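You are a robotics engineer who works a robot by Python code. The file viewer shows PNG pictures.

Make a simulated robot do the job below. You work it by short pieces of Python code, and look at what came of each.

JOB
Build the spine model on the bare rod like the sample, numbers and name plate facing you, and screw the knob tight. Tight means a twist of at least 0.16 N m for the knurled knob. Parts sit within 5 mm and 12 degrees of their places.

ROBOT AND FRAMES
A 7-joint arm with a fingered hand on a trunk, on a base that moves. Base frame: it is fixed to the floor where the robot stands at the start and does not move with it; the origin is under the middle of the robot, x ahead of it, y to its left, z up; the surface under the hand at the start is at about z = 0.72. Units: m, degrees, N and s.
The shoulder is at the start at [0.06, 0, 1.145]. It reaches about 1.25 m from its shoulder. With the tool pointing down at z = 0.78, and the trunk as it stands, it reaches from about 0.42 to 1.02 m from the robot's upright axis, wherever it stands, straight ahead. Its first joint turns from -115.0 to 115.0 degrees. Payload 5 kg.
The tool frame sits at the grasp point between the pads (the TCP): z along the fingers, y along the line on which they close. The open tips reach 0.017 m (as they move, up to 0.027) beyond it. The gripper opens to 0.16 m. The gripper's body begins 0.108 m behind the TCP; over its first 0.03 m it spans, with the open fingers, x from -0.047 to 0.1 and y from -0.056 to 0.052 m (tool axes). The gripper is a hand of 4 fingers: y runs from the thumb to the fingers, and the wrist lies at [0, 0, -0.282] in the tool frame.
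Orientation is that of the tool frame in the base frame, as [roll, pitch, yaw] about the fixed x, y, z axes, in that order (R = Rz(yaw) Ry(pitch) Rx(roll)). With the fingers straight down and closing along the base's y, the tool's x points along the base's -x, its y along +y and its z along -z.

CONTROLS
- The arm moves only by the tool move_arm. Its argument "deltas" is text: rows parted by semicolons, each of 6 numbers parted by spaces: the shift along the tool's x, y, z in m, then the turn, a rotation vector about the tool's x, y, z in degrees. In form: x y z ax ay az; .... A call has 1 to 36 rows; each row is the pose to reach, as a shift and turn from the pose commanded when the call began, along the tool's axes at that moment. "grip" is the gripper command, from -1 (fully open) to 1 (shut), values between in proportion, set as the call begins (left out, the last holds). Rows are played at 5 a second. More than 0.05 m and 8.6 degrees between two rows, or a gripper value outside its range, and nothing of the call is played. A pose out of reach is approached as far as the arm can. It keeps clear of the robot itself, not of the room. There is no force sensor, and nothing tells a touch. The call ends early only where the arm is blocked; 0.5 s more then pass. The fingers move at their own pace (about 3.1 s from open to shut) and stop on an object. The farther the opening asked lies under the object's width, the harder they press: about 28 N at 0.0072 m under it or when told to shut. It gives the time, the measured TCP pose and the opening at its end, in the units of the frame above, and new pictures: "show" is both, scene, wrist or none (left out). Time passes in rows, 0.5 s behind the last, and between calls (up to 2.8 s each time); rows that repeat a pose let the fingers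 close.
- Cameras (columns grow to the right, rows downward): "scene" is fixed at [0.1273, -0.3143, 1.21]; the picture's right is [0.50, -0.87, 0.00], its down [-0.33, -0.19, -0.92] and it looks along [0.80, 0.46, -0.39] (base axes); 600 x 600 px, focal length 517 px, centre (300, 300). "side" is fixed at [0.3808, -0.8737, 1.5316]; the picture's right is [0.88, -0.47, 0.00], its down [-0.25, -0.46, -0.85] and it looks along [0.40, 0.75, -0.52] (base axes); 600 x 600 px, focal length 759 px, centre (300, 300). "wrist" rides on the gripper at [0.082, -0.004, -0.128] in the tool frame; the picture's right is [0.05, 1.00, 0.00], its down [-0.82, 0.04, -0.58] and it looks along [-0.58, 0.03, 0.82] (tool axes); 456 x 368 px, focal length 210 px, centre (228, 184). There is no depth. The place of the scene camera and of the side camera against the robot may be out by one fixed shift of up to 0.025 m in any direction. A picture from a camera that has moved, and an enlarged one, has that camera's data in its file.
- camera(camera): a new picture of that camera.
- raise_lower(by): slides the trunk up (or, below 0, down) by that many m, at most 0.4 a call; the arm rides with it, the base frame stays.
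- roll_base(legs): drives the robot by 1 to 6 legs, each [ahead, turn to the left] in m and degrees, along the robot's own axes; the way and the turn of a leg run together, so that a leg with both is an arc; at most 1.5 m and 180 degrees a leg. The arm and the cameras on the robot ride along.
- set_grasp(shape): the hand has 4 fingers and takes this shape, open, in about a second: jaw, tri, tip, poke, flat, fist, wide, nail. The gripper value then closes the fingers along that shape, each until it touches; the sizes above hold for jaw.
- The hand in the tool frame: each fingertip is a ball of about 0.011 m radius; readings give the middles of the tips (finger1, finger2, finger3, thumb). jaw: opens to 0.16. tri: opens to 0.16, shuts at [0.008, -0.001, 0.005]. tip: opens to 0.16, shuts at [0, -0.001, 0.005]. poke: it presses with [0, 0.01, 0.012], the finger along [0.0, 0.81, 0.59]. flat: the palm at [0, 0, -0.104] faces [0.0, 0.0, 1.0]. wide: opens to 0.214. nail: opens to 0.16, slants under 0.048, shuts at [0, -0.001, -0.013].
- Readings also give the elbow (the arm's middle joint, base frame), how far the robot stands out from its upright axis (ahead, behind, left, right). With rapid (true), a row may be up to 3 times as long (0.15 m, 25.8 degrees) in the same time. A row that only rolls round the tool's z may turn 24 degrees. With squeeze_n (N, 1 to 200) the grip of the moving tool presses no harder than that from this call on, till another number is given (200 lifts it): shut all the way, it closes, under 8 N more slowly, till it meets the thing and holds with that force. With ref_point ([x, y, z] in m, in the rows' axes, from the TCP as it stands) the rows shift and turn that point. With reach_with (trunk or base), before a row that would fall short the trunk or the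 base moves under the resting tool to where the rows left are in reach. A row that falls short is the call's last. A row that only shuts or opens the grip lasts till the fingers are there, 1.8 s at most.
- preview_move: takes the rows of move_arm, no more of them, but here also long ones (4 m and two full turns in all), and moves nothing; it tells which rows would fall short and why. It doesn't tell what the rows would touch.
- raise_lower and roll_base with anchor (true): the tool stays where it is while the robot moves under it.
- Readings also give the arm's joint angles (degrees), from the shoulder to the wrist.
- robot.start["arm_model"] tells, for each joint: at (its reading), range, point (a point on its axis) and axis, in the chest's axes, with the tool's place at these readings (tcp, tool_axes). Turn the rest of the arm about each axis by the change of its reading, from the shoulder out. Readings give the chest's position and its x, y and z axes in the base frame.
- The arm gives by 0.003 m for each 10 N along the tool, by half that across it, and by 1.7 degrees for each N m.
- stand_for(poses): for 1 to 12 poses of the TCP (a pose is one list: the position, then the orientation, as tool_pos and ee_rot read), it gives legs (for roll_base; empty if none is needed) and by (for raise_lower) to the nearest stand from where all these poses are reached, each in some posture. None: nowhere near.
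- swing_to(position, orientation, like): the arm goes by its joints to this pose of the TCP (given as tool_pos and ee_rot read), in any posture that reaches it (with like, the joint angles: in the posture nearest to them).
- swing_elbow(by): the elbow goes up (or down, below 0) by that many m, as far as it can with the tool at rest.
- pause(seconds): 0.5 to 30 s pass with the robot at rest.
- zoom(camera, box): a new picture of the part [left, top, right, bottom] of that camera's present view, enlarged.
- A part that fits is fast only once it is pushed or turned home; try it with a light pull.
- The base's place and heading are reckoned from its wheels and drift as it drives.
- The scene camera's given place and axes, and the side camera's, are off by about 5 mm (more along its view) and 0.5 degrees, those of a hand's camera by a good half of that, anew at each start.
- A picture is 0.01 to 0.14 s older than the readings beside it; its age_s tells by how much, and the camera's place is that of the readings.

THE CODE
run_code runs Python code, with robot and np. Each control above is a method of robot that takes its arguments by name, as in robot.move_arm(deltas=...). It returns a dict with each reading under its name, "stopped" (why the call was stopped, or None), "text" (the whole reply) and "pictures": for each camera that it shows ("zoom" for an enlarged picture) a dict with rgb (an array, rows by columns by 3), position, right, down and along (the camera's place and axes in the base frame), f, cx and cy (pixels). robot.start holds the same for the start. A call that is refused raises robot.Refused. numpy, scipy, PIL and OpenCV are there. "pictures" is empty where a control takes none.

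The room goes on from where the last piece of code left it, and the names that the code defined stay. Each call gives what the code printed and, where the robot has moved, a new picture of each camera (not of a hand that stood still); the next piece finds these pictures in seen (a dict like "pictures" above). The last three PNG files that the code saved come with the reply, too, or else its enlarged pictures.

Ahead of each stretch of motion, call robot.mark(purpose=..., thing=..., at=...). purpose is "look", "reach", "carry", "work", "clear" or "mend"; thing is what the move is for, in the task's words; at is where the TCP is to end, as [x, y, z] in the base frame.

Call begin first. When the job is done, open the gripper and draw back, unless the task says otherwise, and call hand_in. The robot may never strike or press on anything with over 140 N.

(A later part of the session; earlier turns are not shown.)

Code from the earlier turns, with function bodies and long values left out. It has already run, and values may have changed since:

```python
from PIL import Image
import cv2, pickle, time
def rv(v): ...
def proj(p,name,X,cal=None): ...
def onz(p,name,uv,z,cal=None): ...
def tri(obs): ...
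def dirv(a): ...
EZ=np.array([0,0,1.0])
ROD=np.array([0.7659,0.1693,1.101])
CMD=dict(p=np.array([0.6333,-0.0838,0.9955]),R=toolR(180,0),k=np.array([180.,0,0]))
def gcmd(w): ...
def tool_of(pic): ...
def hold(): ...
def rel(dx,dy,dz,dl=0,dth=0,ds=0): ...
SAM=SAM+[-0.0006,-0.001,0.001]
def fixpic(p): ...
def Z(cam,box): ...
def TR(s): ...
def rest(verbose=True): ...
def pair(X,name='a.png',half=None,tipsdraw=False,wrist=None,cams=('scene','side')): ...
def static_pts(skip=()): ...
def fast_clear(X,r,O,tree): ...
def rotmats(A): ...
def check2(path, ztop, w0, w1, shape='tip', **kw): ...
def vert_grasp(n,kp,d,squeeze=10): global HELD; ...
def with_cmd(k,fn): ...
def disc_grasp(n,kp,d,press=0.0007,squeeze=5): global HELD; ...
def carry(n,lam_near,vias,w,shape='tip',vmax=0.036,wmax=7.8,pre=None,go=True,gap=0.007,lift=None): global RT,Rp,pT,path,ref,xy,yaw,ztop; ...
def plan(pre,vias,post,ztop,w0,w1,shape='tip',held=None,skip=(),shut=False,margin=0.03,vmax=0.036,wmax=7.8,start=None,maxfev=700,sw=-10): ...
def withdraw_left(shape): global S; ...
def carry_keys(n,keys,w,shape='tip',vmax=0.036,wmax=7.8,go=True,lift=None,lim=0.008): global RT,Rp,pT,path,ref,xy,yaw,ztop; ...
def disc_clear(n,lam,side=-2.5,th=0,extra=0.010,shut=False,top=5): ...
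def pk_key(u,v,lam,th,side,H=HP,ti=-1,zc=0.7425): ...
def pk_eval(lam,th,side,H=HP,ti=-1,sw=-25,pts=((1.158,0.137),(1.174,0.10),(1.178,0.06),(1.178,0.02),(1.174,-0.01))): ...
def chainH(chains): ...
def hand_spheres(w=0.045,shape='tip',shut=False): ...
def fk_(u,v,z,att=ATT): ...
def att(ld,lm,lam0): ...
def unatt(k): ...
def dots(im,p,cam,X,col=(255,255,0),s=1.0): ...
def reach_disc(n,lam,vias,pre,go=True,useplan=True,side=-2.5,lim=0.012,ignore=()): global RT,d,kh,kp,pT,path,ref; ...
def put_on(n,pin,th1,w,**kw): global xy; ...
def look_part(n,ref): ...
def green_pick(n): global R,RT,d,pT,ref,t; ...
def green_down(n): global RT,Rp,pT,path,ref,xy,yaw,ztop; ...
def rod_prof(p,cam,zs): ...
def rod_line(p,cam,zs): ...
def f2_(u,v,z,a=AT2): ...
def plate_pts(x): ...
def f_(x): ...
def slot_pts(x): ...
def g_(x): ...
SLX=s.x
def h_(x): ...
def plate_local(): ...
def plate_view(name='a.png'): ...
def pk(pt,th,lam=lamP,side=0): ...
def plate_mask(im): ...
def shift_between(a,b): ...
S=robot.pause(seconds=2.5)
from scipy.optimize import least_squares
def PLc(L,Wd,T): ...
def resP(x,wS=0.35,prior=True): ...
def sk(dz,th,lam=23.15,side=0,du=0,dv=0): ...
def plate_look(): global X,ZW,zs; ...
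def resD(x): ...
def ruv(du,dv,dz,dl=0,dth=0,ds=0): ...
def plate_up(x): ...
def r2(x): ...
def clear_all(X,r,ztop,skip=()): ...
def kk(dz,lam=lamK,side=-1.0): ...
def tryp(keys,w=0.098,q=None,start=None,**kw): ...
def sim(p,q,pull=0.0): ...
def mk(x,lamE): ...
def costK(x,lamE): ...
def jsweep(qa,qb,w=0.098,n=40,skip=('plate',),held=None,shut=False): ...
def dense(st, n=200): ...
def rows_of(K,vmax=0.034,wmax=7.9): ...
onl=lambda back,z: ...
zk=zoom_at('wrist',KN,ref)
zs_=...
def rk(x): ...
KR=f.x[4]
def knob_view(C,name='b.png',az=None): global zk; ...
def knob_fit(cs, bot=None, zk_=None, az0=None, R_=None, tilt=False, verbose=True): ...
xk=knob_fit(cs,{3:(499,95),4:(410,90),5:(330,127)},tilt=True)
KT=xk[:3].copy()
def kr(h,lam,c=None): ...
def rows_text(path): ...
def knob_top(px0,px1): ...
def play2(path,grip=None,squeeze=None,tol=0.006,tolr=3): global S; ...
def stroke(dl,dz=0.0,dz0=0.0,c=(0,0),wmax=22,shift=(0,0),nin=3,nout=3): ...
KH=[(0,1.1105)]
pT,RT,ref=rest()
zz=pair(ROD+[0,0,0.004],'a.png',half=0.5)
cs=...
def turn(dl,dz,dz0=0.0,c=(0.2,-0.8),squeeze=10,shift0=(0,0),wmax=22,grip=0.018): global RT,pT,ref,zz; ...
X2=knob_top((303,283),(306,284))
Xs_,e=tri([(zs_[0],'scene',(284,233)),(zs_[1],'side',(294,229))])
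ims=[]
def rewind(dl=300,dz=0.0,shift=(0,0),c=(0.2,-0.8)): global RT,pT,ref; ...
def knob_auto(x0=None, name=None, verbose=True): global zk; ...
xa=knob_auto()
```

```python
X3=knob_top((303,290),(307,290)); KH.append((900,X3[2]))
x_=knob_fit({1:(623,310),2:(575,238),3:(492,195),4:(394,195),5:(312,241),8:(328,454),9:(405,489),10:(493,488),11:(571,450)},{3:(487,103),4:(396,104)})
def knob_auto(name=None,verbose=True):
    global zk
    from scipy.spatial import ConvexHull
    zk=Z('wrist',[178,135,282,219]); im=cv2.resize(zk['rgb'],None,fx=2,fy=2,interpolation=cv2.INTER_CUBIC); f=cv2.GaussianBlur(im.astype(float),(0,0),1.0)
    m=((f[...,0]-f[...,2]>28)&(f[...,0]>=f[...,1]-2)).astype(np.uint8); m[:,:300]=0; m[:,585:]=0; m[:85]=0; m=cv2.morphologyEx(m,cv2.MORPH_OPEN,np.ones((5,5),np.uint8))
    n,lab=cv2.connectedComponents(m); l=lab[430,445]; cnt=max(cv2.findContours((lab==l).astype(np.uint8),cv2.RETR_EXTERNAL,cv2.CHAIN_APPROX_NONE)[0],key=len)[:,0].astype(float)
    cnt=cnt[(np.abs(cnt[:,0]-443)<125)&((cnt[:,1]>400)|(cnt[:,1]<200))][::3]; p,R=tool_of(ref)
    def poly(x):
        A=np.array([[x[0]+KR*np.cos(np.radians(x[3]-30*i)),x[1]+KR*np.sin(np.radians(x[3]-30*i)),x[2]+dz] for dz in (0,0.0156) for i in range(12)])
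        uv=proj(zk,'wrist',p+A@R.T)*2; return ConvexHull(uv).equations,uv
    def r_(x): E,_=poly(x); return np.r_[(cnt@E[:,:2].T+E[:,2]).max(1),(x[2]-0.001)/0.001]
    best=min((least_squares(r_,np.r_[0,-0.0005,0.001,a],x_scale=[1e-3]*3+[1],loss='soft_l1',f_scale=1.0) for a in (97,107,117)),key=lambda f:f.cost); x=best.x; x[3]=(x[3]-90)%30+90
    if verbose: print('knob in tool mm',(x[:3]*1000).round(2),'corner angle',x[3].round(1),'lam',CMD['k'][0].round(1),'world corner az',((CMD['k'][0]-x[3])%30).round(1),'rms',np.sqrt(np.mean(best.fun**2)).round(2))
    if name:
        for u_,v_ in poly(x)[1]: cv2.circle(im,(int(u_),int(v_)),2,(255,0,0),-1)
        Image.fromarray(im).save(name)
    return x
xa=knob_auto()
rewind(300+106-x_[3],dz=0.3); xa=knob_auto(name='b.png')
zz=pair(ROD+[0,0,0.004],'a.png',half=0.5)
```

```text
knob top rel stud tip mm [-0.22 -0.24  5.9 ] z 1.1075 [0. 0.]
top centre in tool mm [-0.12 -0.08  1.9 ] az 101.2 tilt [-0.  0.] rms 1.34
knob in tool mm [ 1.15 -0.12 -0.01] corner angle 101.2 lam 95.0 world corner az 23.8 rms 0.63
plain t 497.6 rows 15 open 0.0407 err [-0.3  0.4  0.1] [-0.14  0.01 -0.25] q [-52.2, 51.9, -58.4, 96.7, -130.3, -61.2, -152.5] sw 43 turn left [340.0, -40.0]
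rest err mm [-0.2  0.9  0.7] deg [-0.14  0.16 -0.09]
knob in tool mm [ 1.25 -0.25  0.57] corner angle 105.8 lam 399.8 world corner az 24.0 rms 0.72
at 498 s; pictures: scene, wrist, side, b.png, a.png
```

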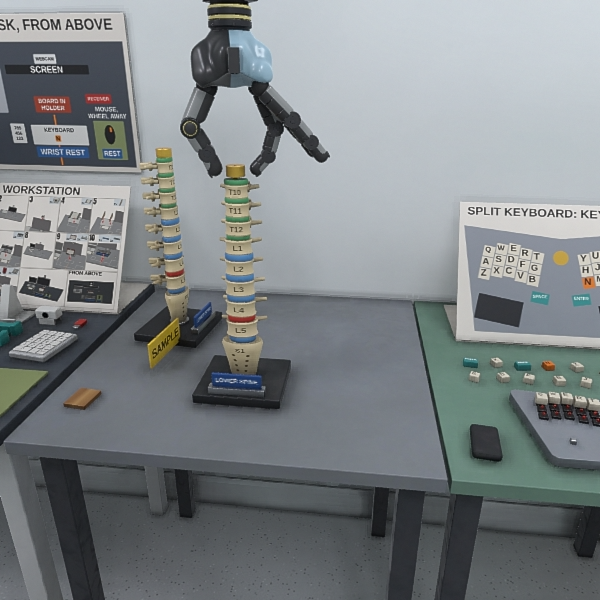

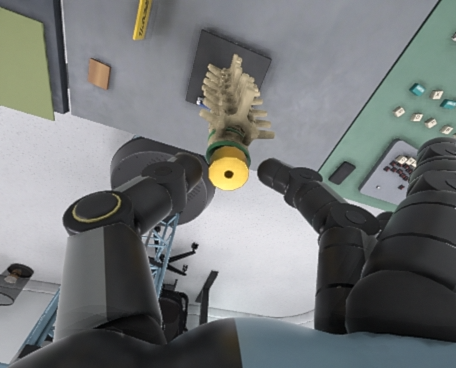

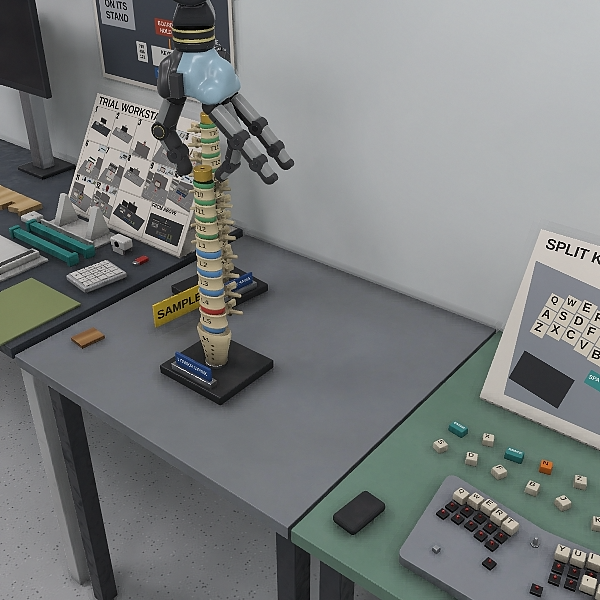

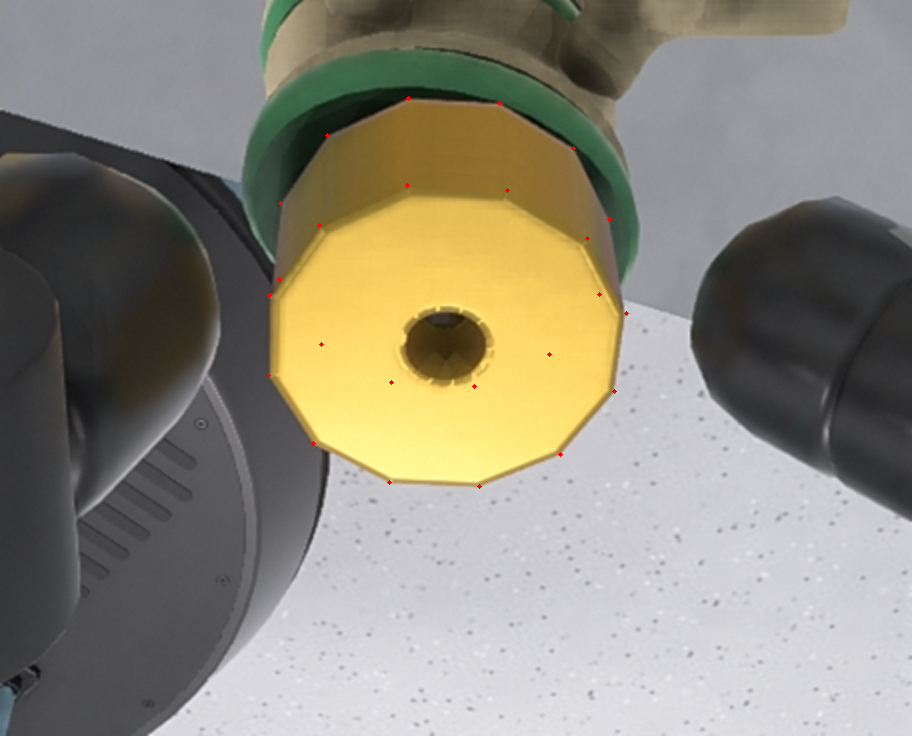

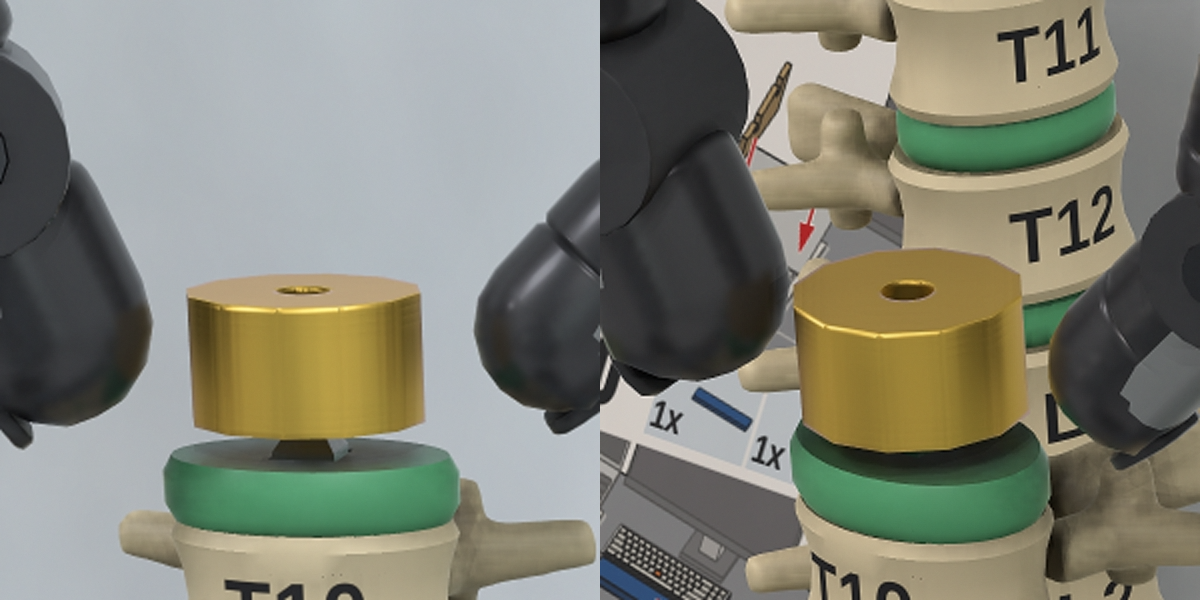

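```python
def turn(dl,dz,dz0=0.0,c=(0.2,-0.6),squeeze=10,wmax=22,grip=0.018,nhold=2,nin=3,nout=3):
    global pT,RT,ref,zz
    p=stroke(dl,dz=dz,dz0=dz0,c=c,wmax=wmax,nin=nin,nout=nout)
    robot.mark(purpose='work',thing='knurled knob',at=p[-1,:3].round(4).tolist())
    play2(np.vstack([hold()]*nhold+[p]),grip=None if grip is None else gcmd(grip),squeeze=squeeze)
    pT,RT,ref=rest(); print(S['fingertips'])
    zz=pair(ROD+[0,0,0.004],'a.png',half=0.5); return knob_auto(name='b.png')
xa=turn(-300,dz=-0.8)
```

```text
plain t 502.7 rows 18 open 0.0278 err [ 0.4  0.6 -0.4] [-0.23  0.16 -0.05] q [-60.6, 79.1, -89.9, 96.6, -101.1, -88.6, 134.2] sw 82 turn left [30.0, -340.0]
rest err mm [-1.   1.2  0.1] deg [-0.22  0.17 -0.18]
[[0.0297, 0.0947, 0.0048], [0.0006, 0.0207, 0.0054], [-0.03, 0.0952, 0.0046], [-0.0002, -0.0256, 0.0037]]
knob in tool mm [0.89 0.26 0.25] corner angle 105.9 lam 99.8 world corner az 23.8 rms 0.57
at 503 s; pictures: scene, wrist, side, a.png, b.png
```

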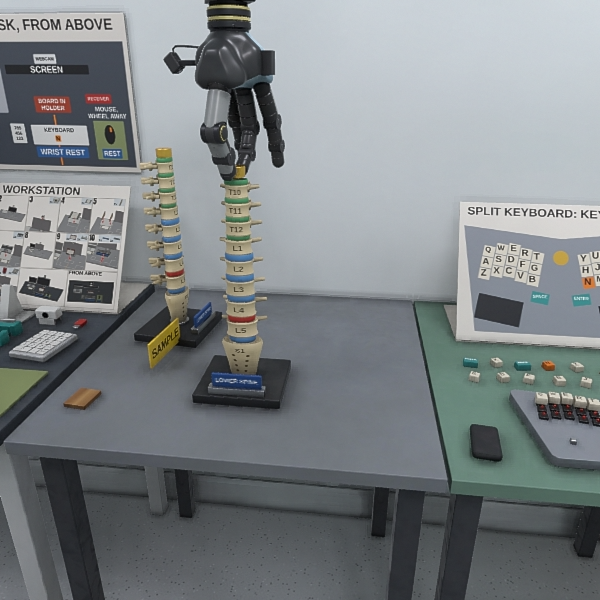

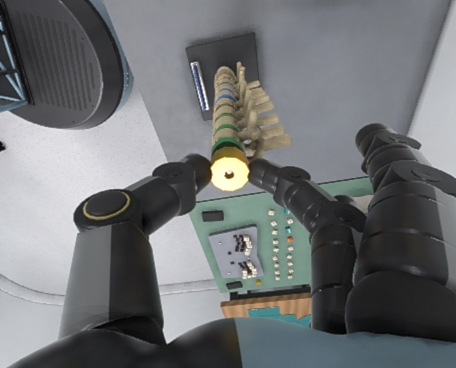

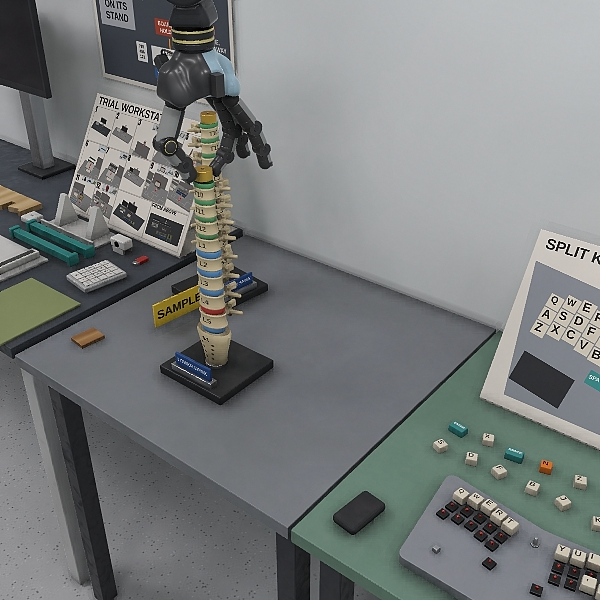

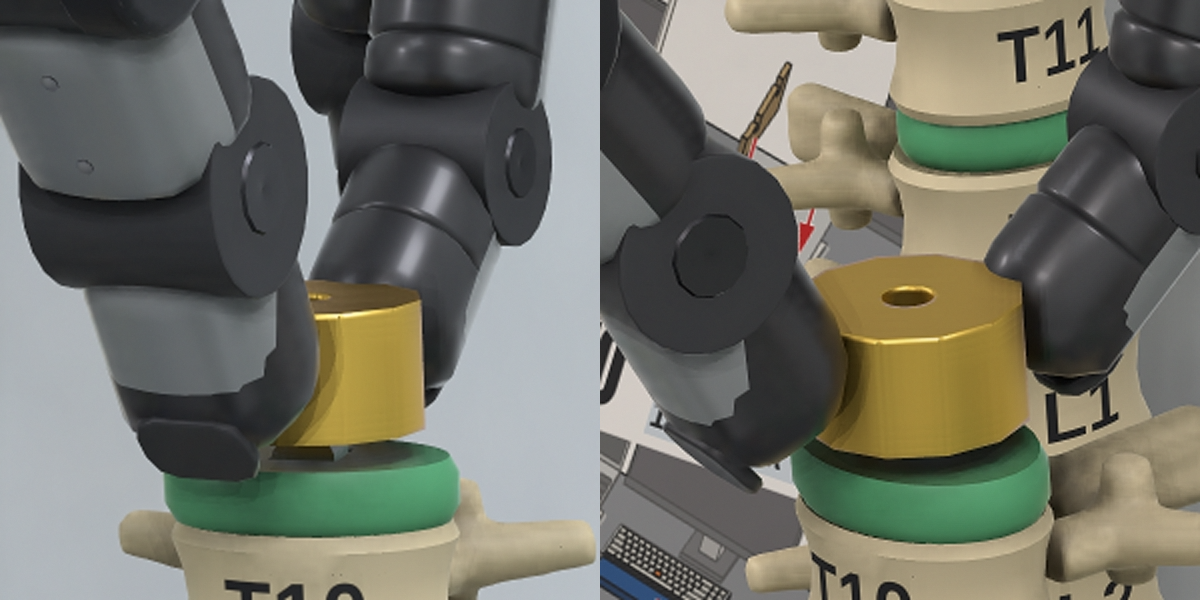

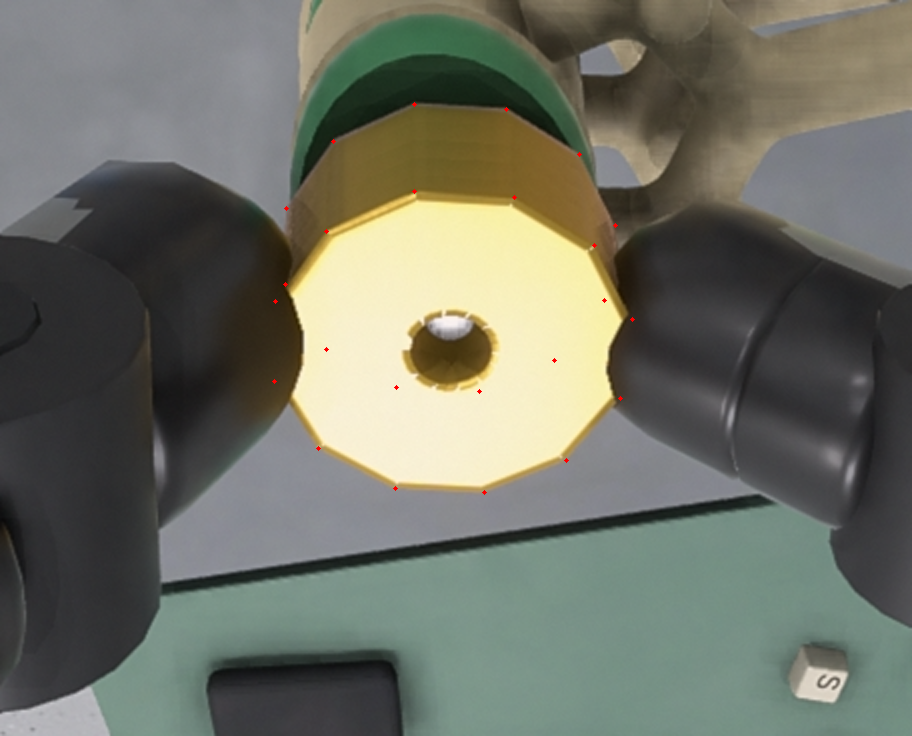

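```python
X4=knob_top((304,297),(308,296)); KH.append((1200,X4[2]))
rewind(300,dz=0.2); xa=knob_auto()
assert abs(xa[3]-106)<4 and np.abs(xa[:2]).max()<0.0025
xa=turn(-300,dz=-0.8,nout=5)
```

```text
knob top rel stud tip mm [-0.15 -0.28  5.06] z 1.1067 [0. 0.]
plain t 507.8 rows 15 open 0.0392 err [-0.2 -1.3 -0.9] [-0.2   0.09  0.05] q [-52.5, 52.4, -59.2, 96.7, -129.5, -61.7, -153.2] sw 43 turn left [340.0, -40.0]
rest err mm [-0.2  0.2  0.8] deg [-0.12  0.2   0.03]
knob in tool mm [ 1.48 -0.24  0.64] corner angle 106.8 lam 399.8 world corner az 23.0 rms 0.66
plain t 512.9 rows 19 open 0.0244 err [ 0.7 -4.2  0.5] [-0.23  0.16 -0.15] q [-60.3, 78.8, -89.9, 96.7, -101.4, -88.6, 133.9] sw 82 turn left [40.0, -340.0]
rest err mm [-0.1 -3.9  1.8] deg [-0.23  0.23 -0.04]
[[0.0299, 0.0951, 0.0047], [-0.0002, 0.0204, 0.0049], [-0.0299, 0.0948, 0.0049], [0.0003, -0.0246, 0.0042]]
knob in tool mm [ 37.58  -2.99 -66.34] corner angle 102.5 lam 99.8 world corner az 27.2 rms 7.14
at 513 s; pictures: scene, wrist, side, a.png, b.png
```

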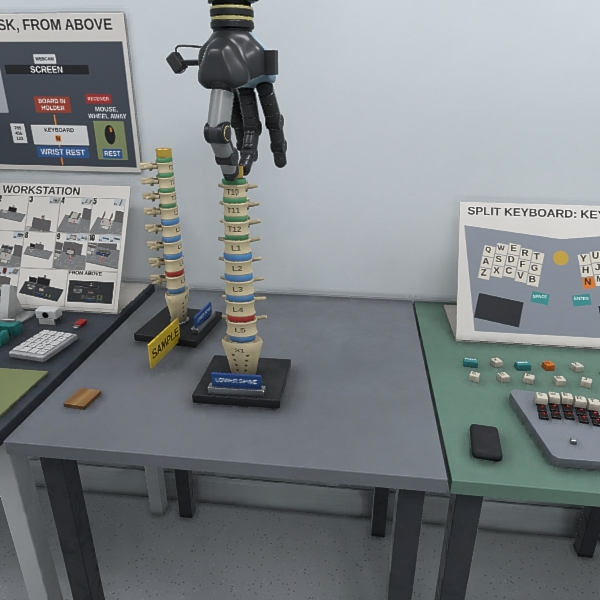

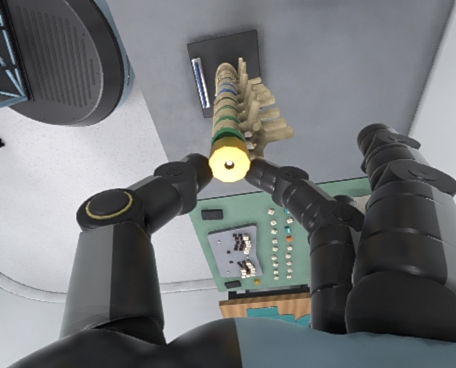

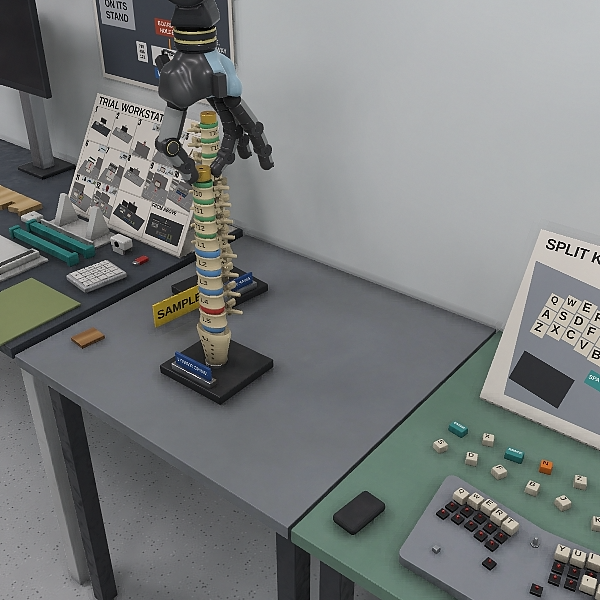

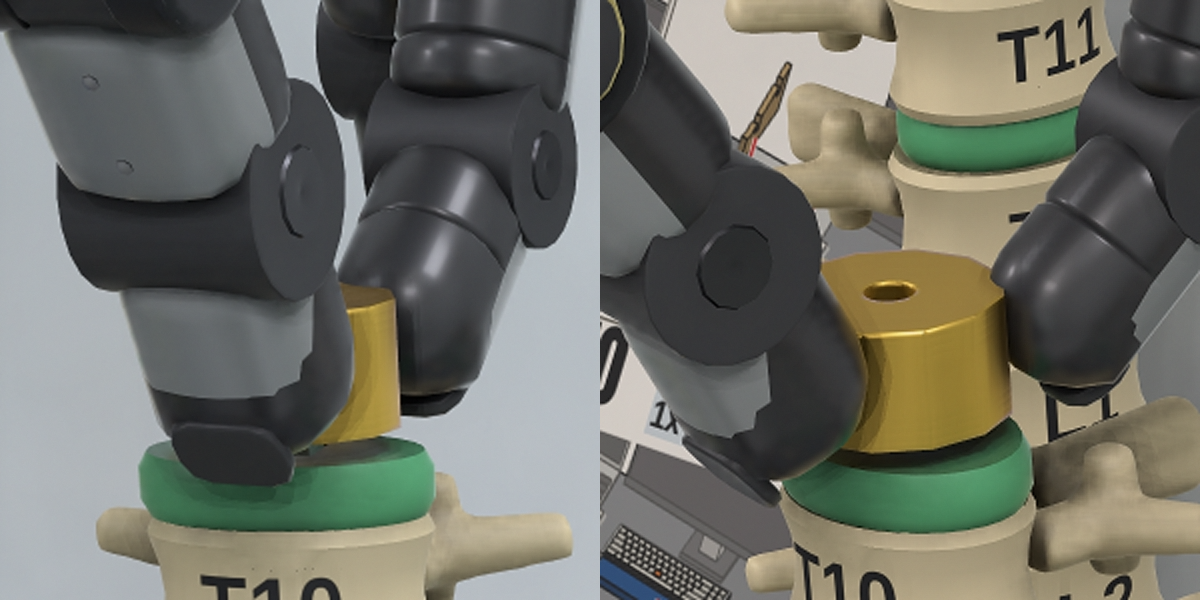

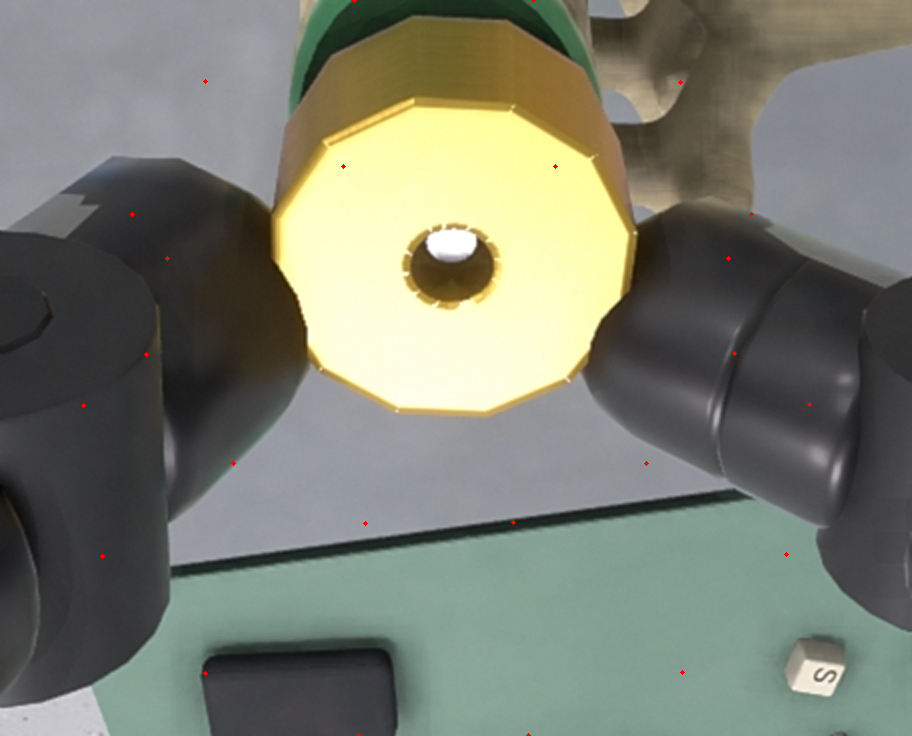

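```python
x_=knob_fit({1:(637,234),2:(597,154),3:(515,105),4:(414,98),5:(325,142),6:(274,217),8:(320,371),9:(397,412),10:(487,415),11:(570,380)},{3:(506,20),4:(414,16),5:(332,55)})
zb=pair(np.array(SLX[:3])+[0,0,0.02],'a.png',half=1.0)
zb2=pair(np.r_[ROD[:2],0.75],'b.png',half=1.4)
```

```text
top centre in tool mm [7.93 0.03 1.87] az 105.5 tilt [0. 0.] rms 0.76
at 513 s; pictures: a.png, b.png
```

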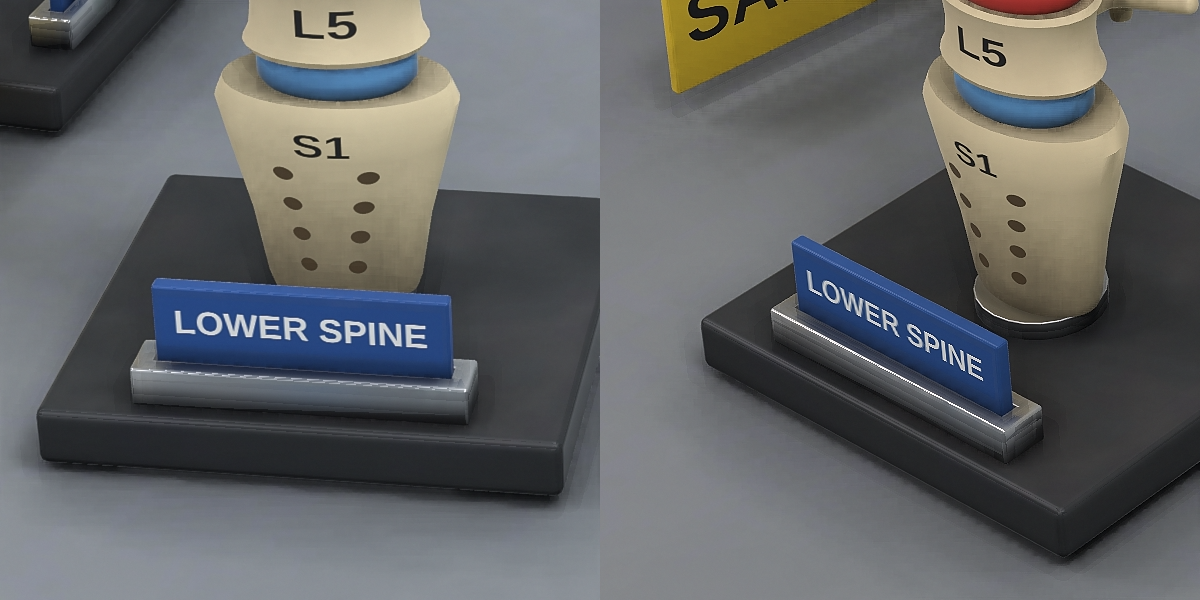

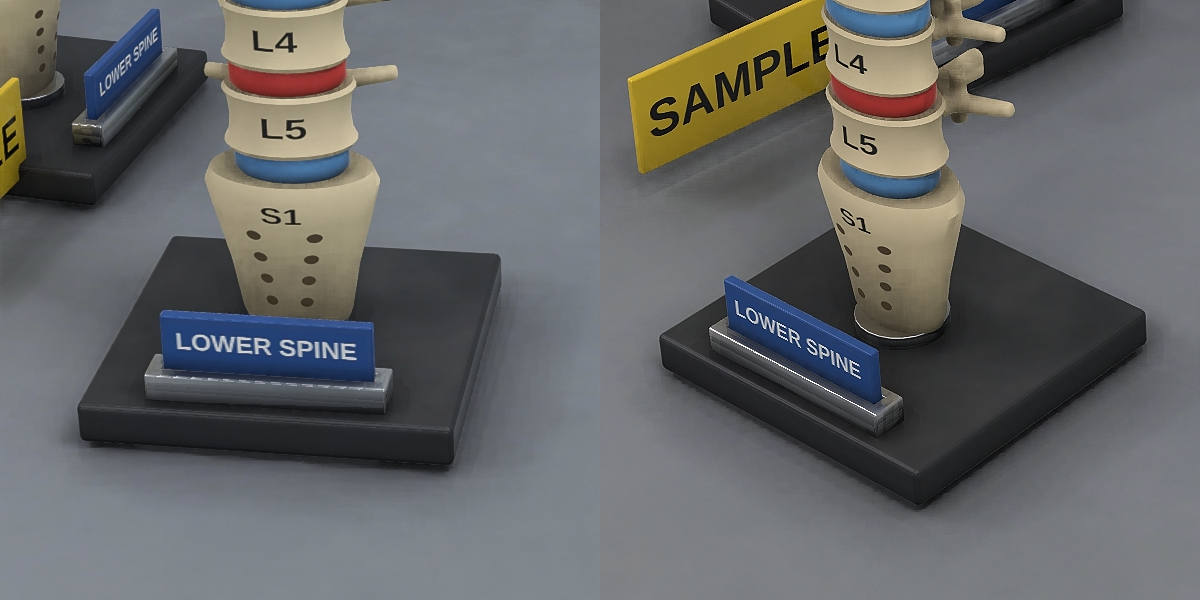

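```python
robot.mark(purpose='mend',thing='knurled knob',at=CMD['p'].round(4).tolist())
play2(np.vstack([hold()]*2),grip=gcmd(0.040))
pT,RT,ref=rest(); print(S['fingertips'])
zz=pair(ROD+[0,0,0.004],'a.png',half=0.5); xa=knob_auto(name='b.png')
zb=pair(np.array(SLX[:3])+[0,0,0.02],'c.png',half=1.0)
```

```text
plain t 514.8 rows 2 open 0.041 err [ 1.  -0.7  1.3] [-0.12  0.08  0.05] q [-60.4, 78.7, -89.8, 96.6, -101.4, -88.6, 134.0] sw 82 turn left [40.0, -340.0]
rest err mm [ 0.5 -0.5  1.9] deg [-0.21  0.26  0.08]
[[0.0304, 0.1186, -0.0105], [0.0007, 0.0298, 0.0065], [-0.0296, 0.1214, -0.0119], [-0.0003, -0.0331, 0.0045]]
knob in tool mm [ 2.6  -0.17  1.36] corner angle 104.9 lam 99.8 world corner az 24.8 rms 1.61
at 515 s; pictures: scene, wrist, side, a.png, b.png, c.png
```

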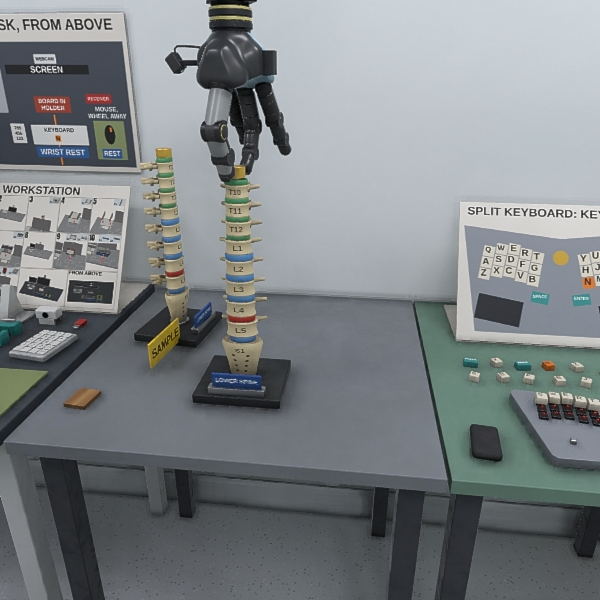

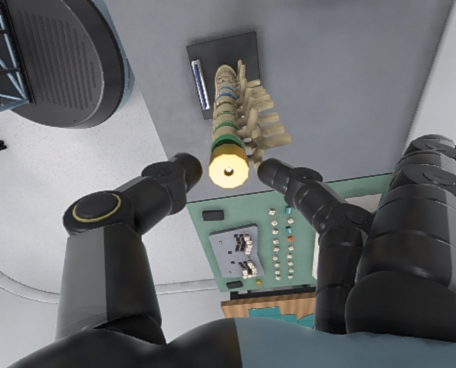

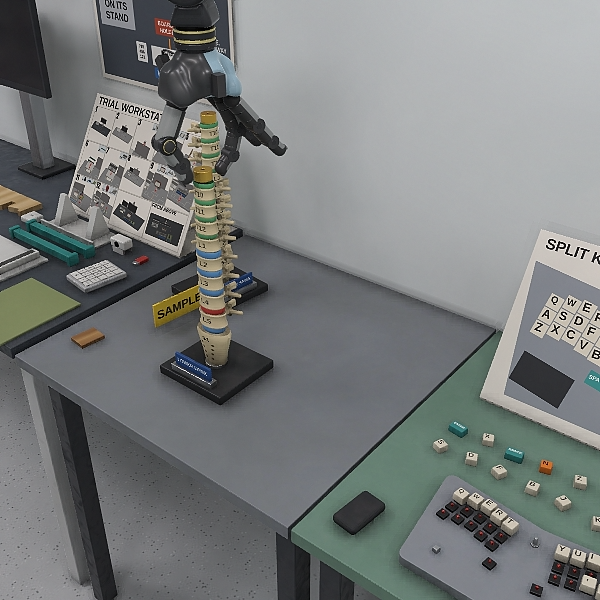

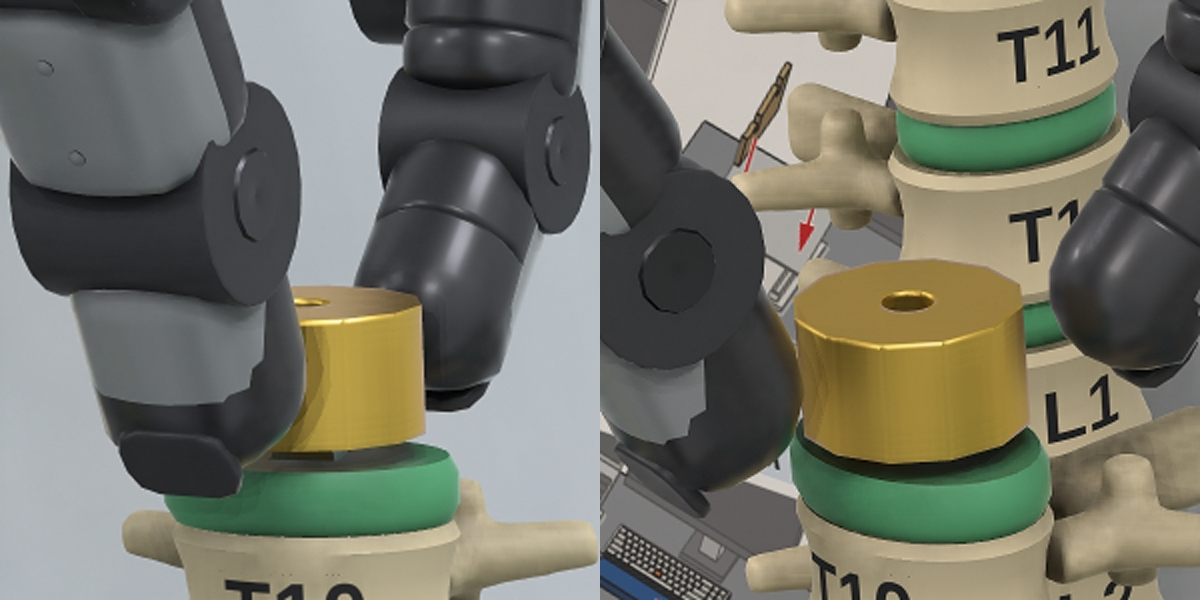

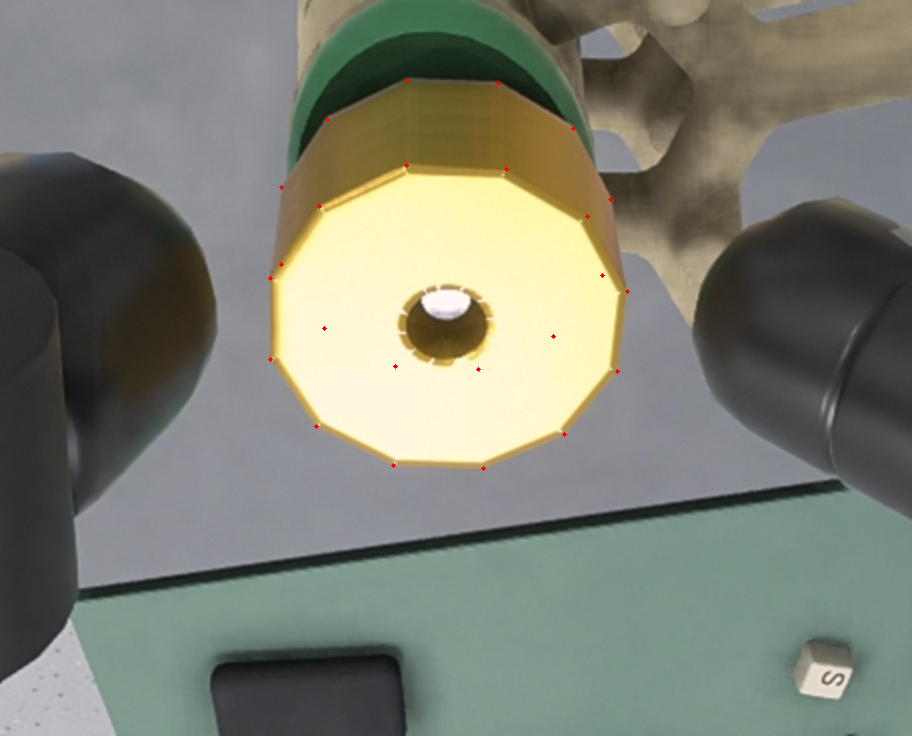

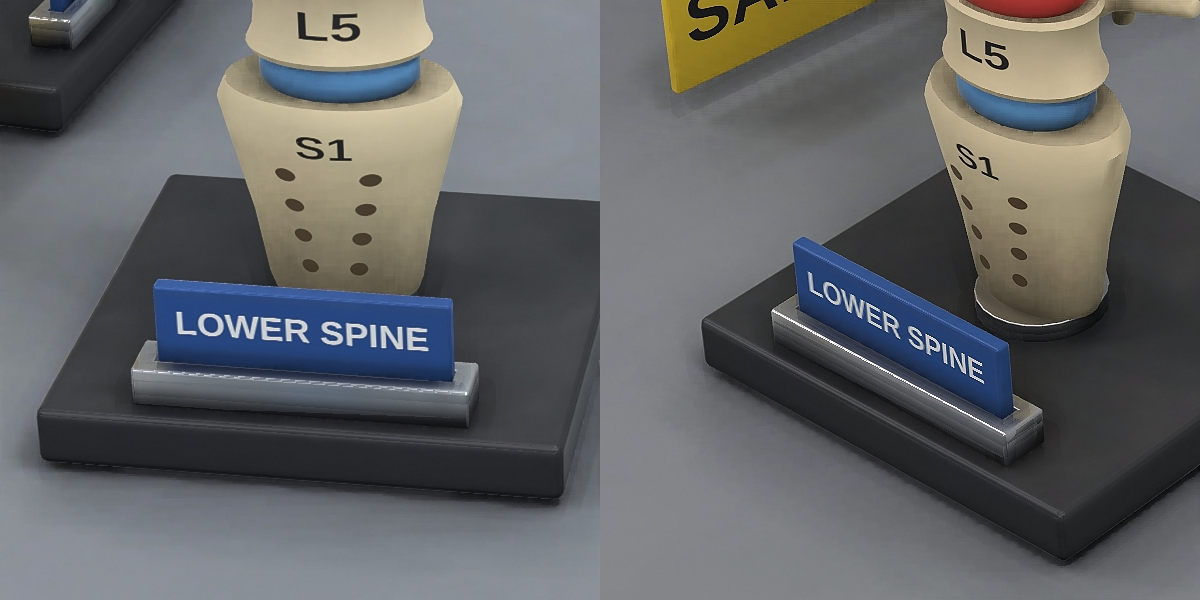

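```python
X5=knob_top((305,302),(308,301)); KH.append((1470,X5[2]))
m=2.0*dirv(CMD['k'][0]); k1=rel(m[0],m[1],-0.3,0.5)
robot.mark(purpose='reach',thing='knurled knob',at=k1[:3].round(4).tolist())
play2(np.array([k1,k1]))
pT,RT,ref=rest(); xa=knob_auto(name='b.png')
WB=[robot.camera(camera='wrist')['pictures']['wrist']['rgb'].copy()]
```

```text
knob top rel stud tip mm [-0.28 -0.49  4.48] z 1.1061 [0. 0.]
plain t 515.7 rows 2 open 0.041 err [ 1.4 -0.8  1.7] [-0.21  0.06 -0.15] q [-60.6, 78.7, -89.8, 96.6, -101.4, -88.5, 133.6] sw 82 turn left [40.0, -340.0]
rest err mm [-0.8 -0.1  2. ] deg [-0.13  0.25  0.09]
knob in tool mm [0.75 0.36 0.9 ] corner angle 105.4 lam 100.3 world corner az 24.9 rms 0.67
at 516 s; pictures: scene, wrist, side, b.png
```

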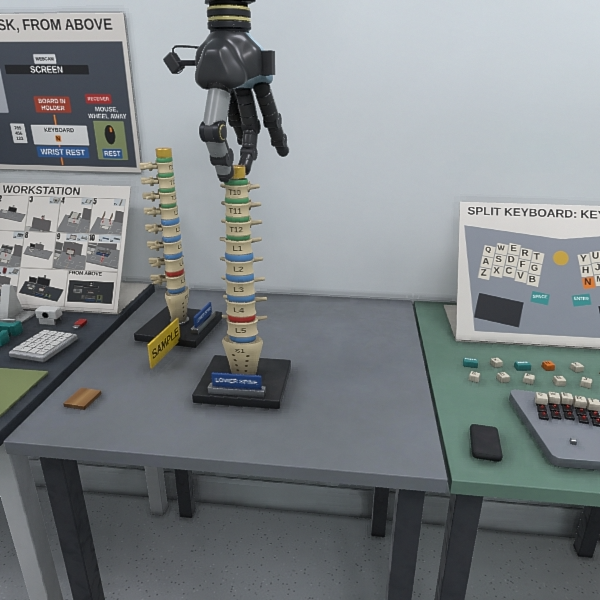

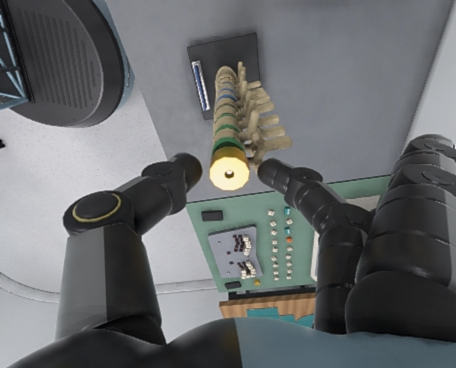

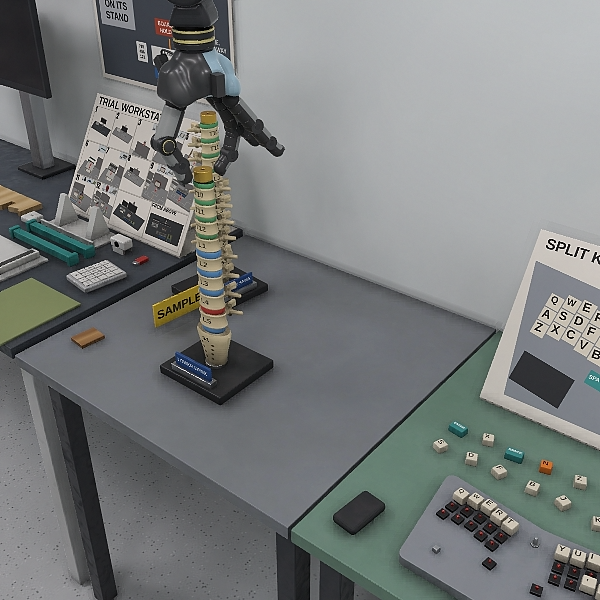

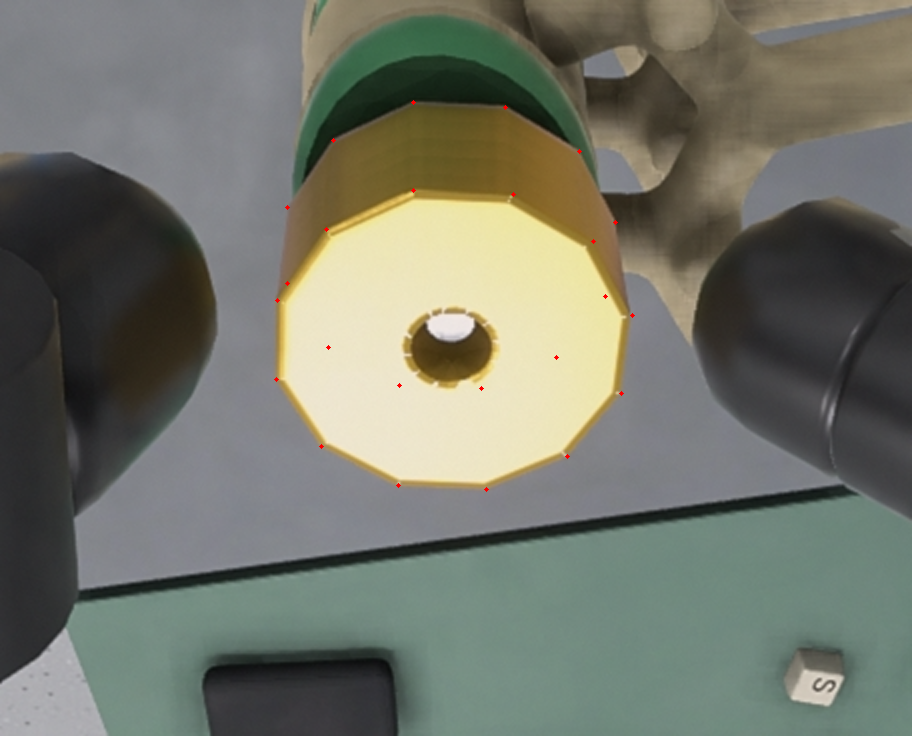

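```python
def snap():
    p=fixpic(robot.camera(camera='wrist')['pictures']['wrist']); return p
def yaw_between(pa,pb,guess):
    # true turn of the hand about the vertical, from table-level features; both pictures are read with pa's camera data
    ga=cv2.cvtColor(pa['rgb'],cv2.COLOR_RGB2GRAY); gb=cv2.cvtColor(pb['rgb'],cv2.COLOR_RGB2GRAY)
    m=np.zeros(ga.shape,np.uint8); m[200:300,200:300]=255; m[25:125,180:215]=255; m[25:60,215:270]=255
    P0=cv2.goodFeaturesToTrack(ga,120,0.02,4,mask=m); X0=onz(pa,'wrist',P0[:,0],0.73); c=np.r_[pT[:2],0]
    G=proj(pa,'wrist',c+(X0-c)@rv(np.radians(-guess)*EZ).T).astype(np.float32)[:,None]
    # warp b back by the guessed turn, then track the small rest
    Hm,_=cv2.findHomography(P0[:,0],G[:,0]); gw=cv2.warpPerspective(gb,Hm,ga.shape[::-1],flags=cv2.INTER_CUBIC|cv2.WARP_INVERSE_MAP)
    gw=np.clip(gw.astype(float)*ga[m>0].mean()/gw[m>0].mean(),0,255).astype(np.uint8)
    P1,st,er=cv2.calcOpticalFlowPyrLK(ga,gw,P0,None,winSize=(11,11),maxLevel=1); ok=st[:,0]>0
    def r_(x):
        Xn=c+(X0[ok]-c-np.r_[x[1:3],x[3]])@rv(np.radians(-x[0])*EZ).T
        C=np.array(pa['position']); Xn=C+(Xn-C)@rv(np.r_[x[4:6],0]).T
        return np.r_[(proj(pa,'wrist',Xn)-P1[ok,0]).ravel()/0.1,x[1:4]/0.002,x[4:6]/0.002]
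    f=least_squares(r_,np.zeros(6),x_scale=[1,1e-3,1e-3,1e-3,1e-3,1e-3],loss='soft_l1'); J=f.jac
    return guess+f.x[0],np.sqrt(np.linalg.inv(J.T@J)[0,0]),ok.sum()
SN=[(snap(),CMD['k'][0],xa[3])]
def probe(name='b.png'):
    global pT,RT,ref
    pT,RT,ref=rest(False); x=knob_auto(name=name,verbose=False); p=snap(); g=CMD['k'][0]-SN[0][1]
    y,sd,n=yaw_between(SN[0][0],p,g); SN.append((p,CMD['k'][0],x[3]))
    dk=(x[3]-SN[0][2]+15)%30-15
    print('cmd %.2f hand %.2f (sd %.2f, n %d) lag %.2f | knob in hand %.2f knob turn %.2f | centre'%(g,y,sd,n,y-g,dk,y-dk),(x[:3]*1000).round(2),'tips',S['fingertips'][1],S['fingertips'][3],'open',S['opening'])
robot.mark(purpose='work',thing='knurled knob',at=CMD['p'].round(4).tolist())
play2(np.vstack([hold()]*3),grip=gcmd(0.018),squeeze=18); probe()
play2(stroke(-6,c=(0.3,0),wmax=3,nin=1,nout=1)); probe()
zz=pair(ROD+[0,0,0.004],'a.png',half=0.5)
```

```text
plain t 517.6 rows 3 open 0.0261 err [-0.6 -0.1 -0.2] [-0.33  0.14 -0.05] q [-60.7, 78.8, -89.8, 96.7, -101.4, -88.5, 133.7] sw 82 turn left [40.0, -340.0]
cmd 0.00 hand -0.11 (sd 0.01, n 99) lag -0.11 | knob in hand -2.82 knob turn 2.71 | centre [ 37.58  -2.99 -66.34] tips [-0.0001, 0.0207, 0.0051] [-0.0006, -0.0242, 0.0043] open 0.0261
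plain t 518.5 rows 2 open 0.0256 err [-0.5  0.1 -0.4] [ 0.03 -0.4   0.45] q [-60.8, 79.7, -90.4, 97.1, -100.1, -88.9, 138.7] sw 83 turn left [30.0, -350.0]
cmd -6.00 hand -5.66 (sd 0.01, n 98) lag 0.34 | knob in hand -5.89 knob turn 0.23 | centre [ 0.53  0.54 -0.  ] tips [-0.0001, 0.0207, 0.0051] [-0.0005, -0.0233, 0.003] open 0.0256
at 519 s; pictures: scene, wrist, side, b.png, a.png
```

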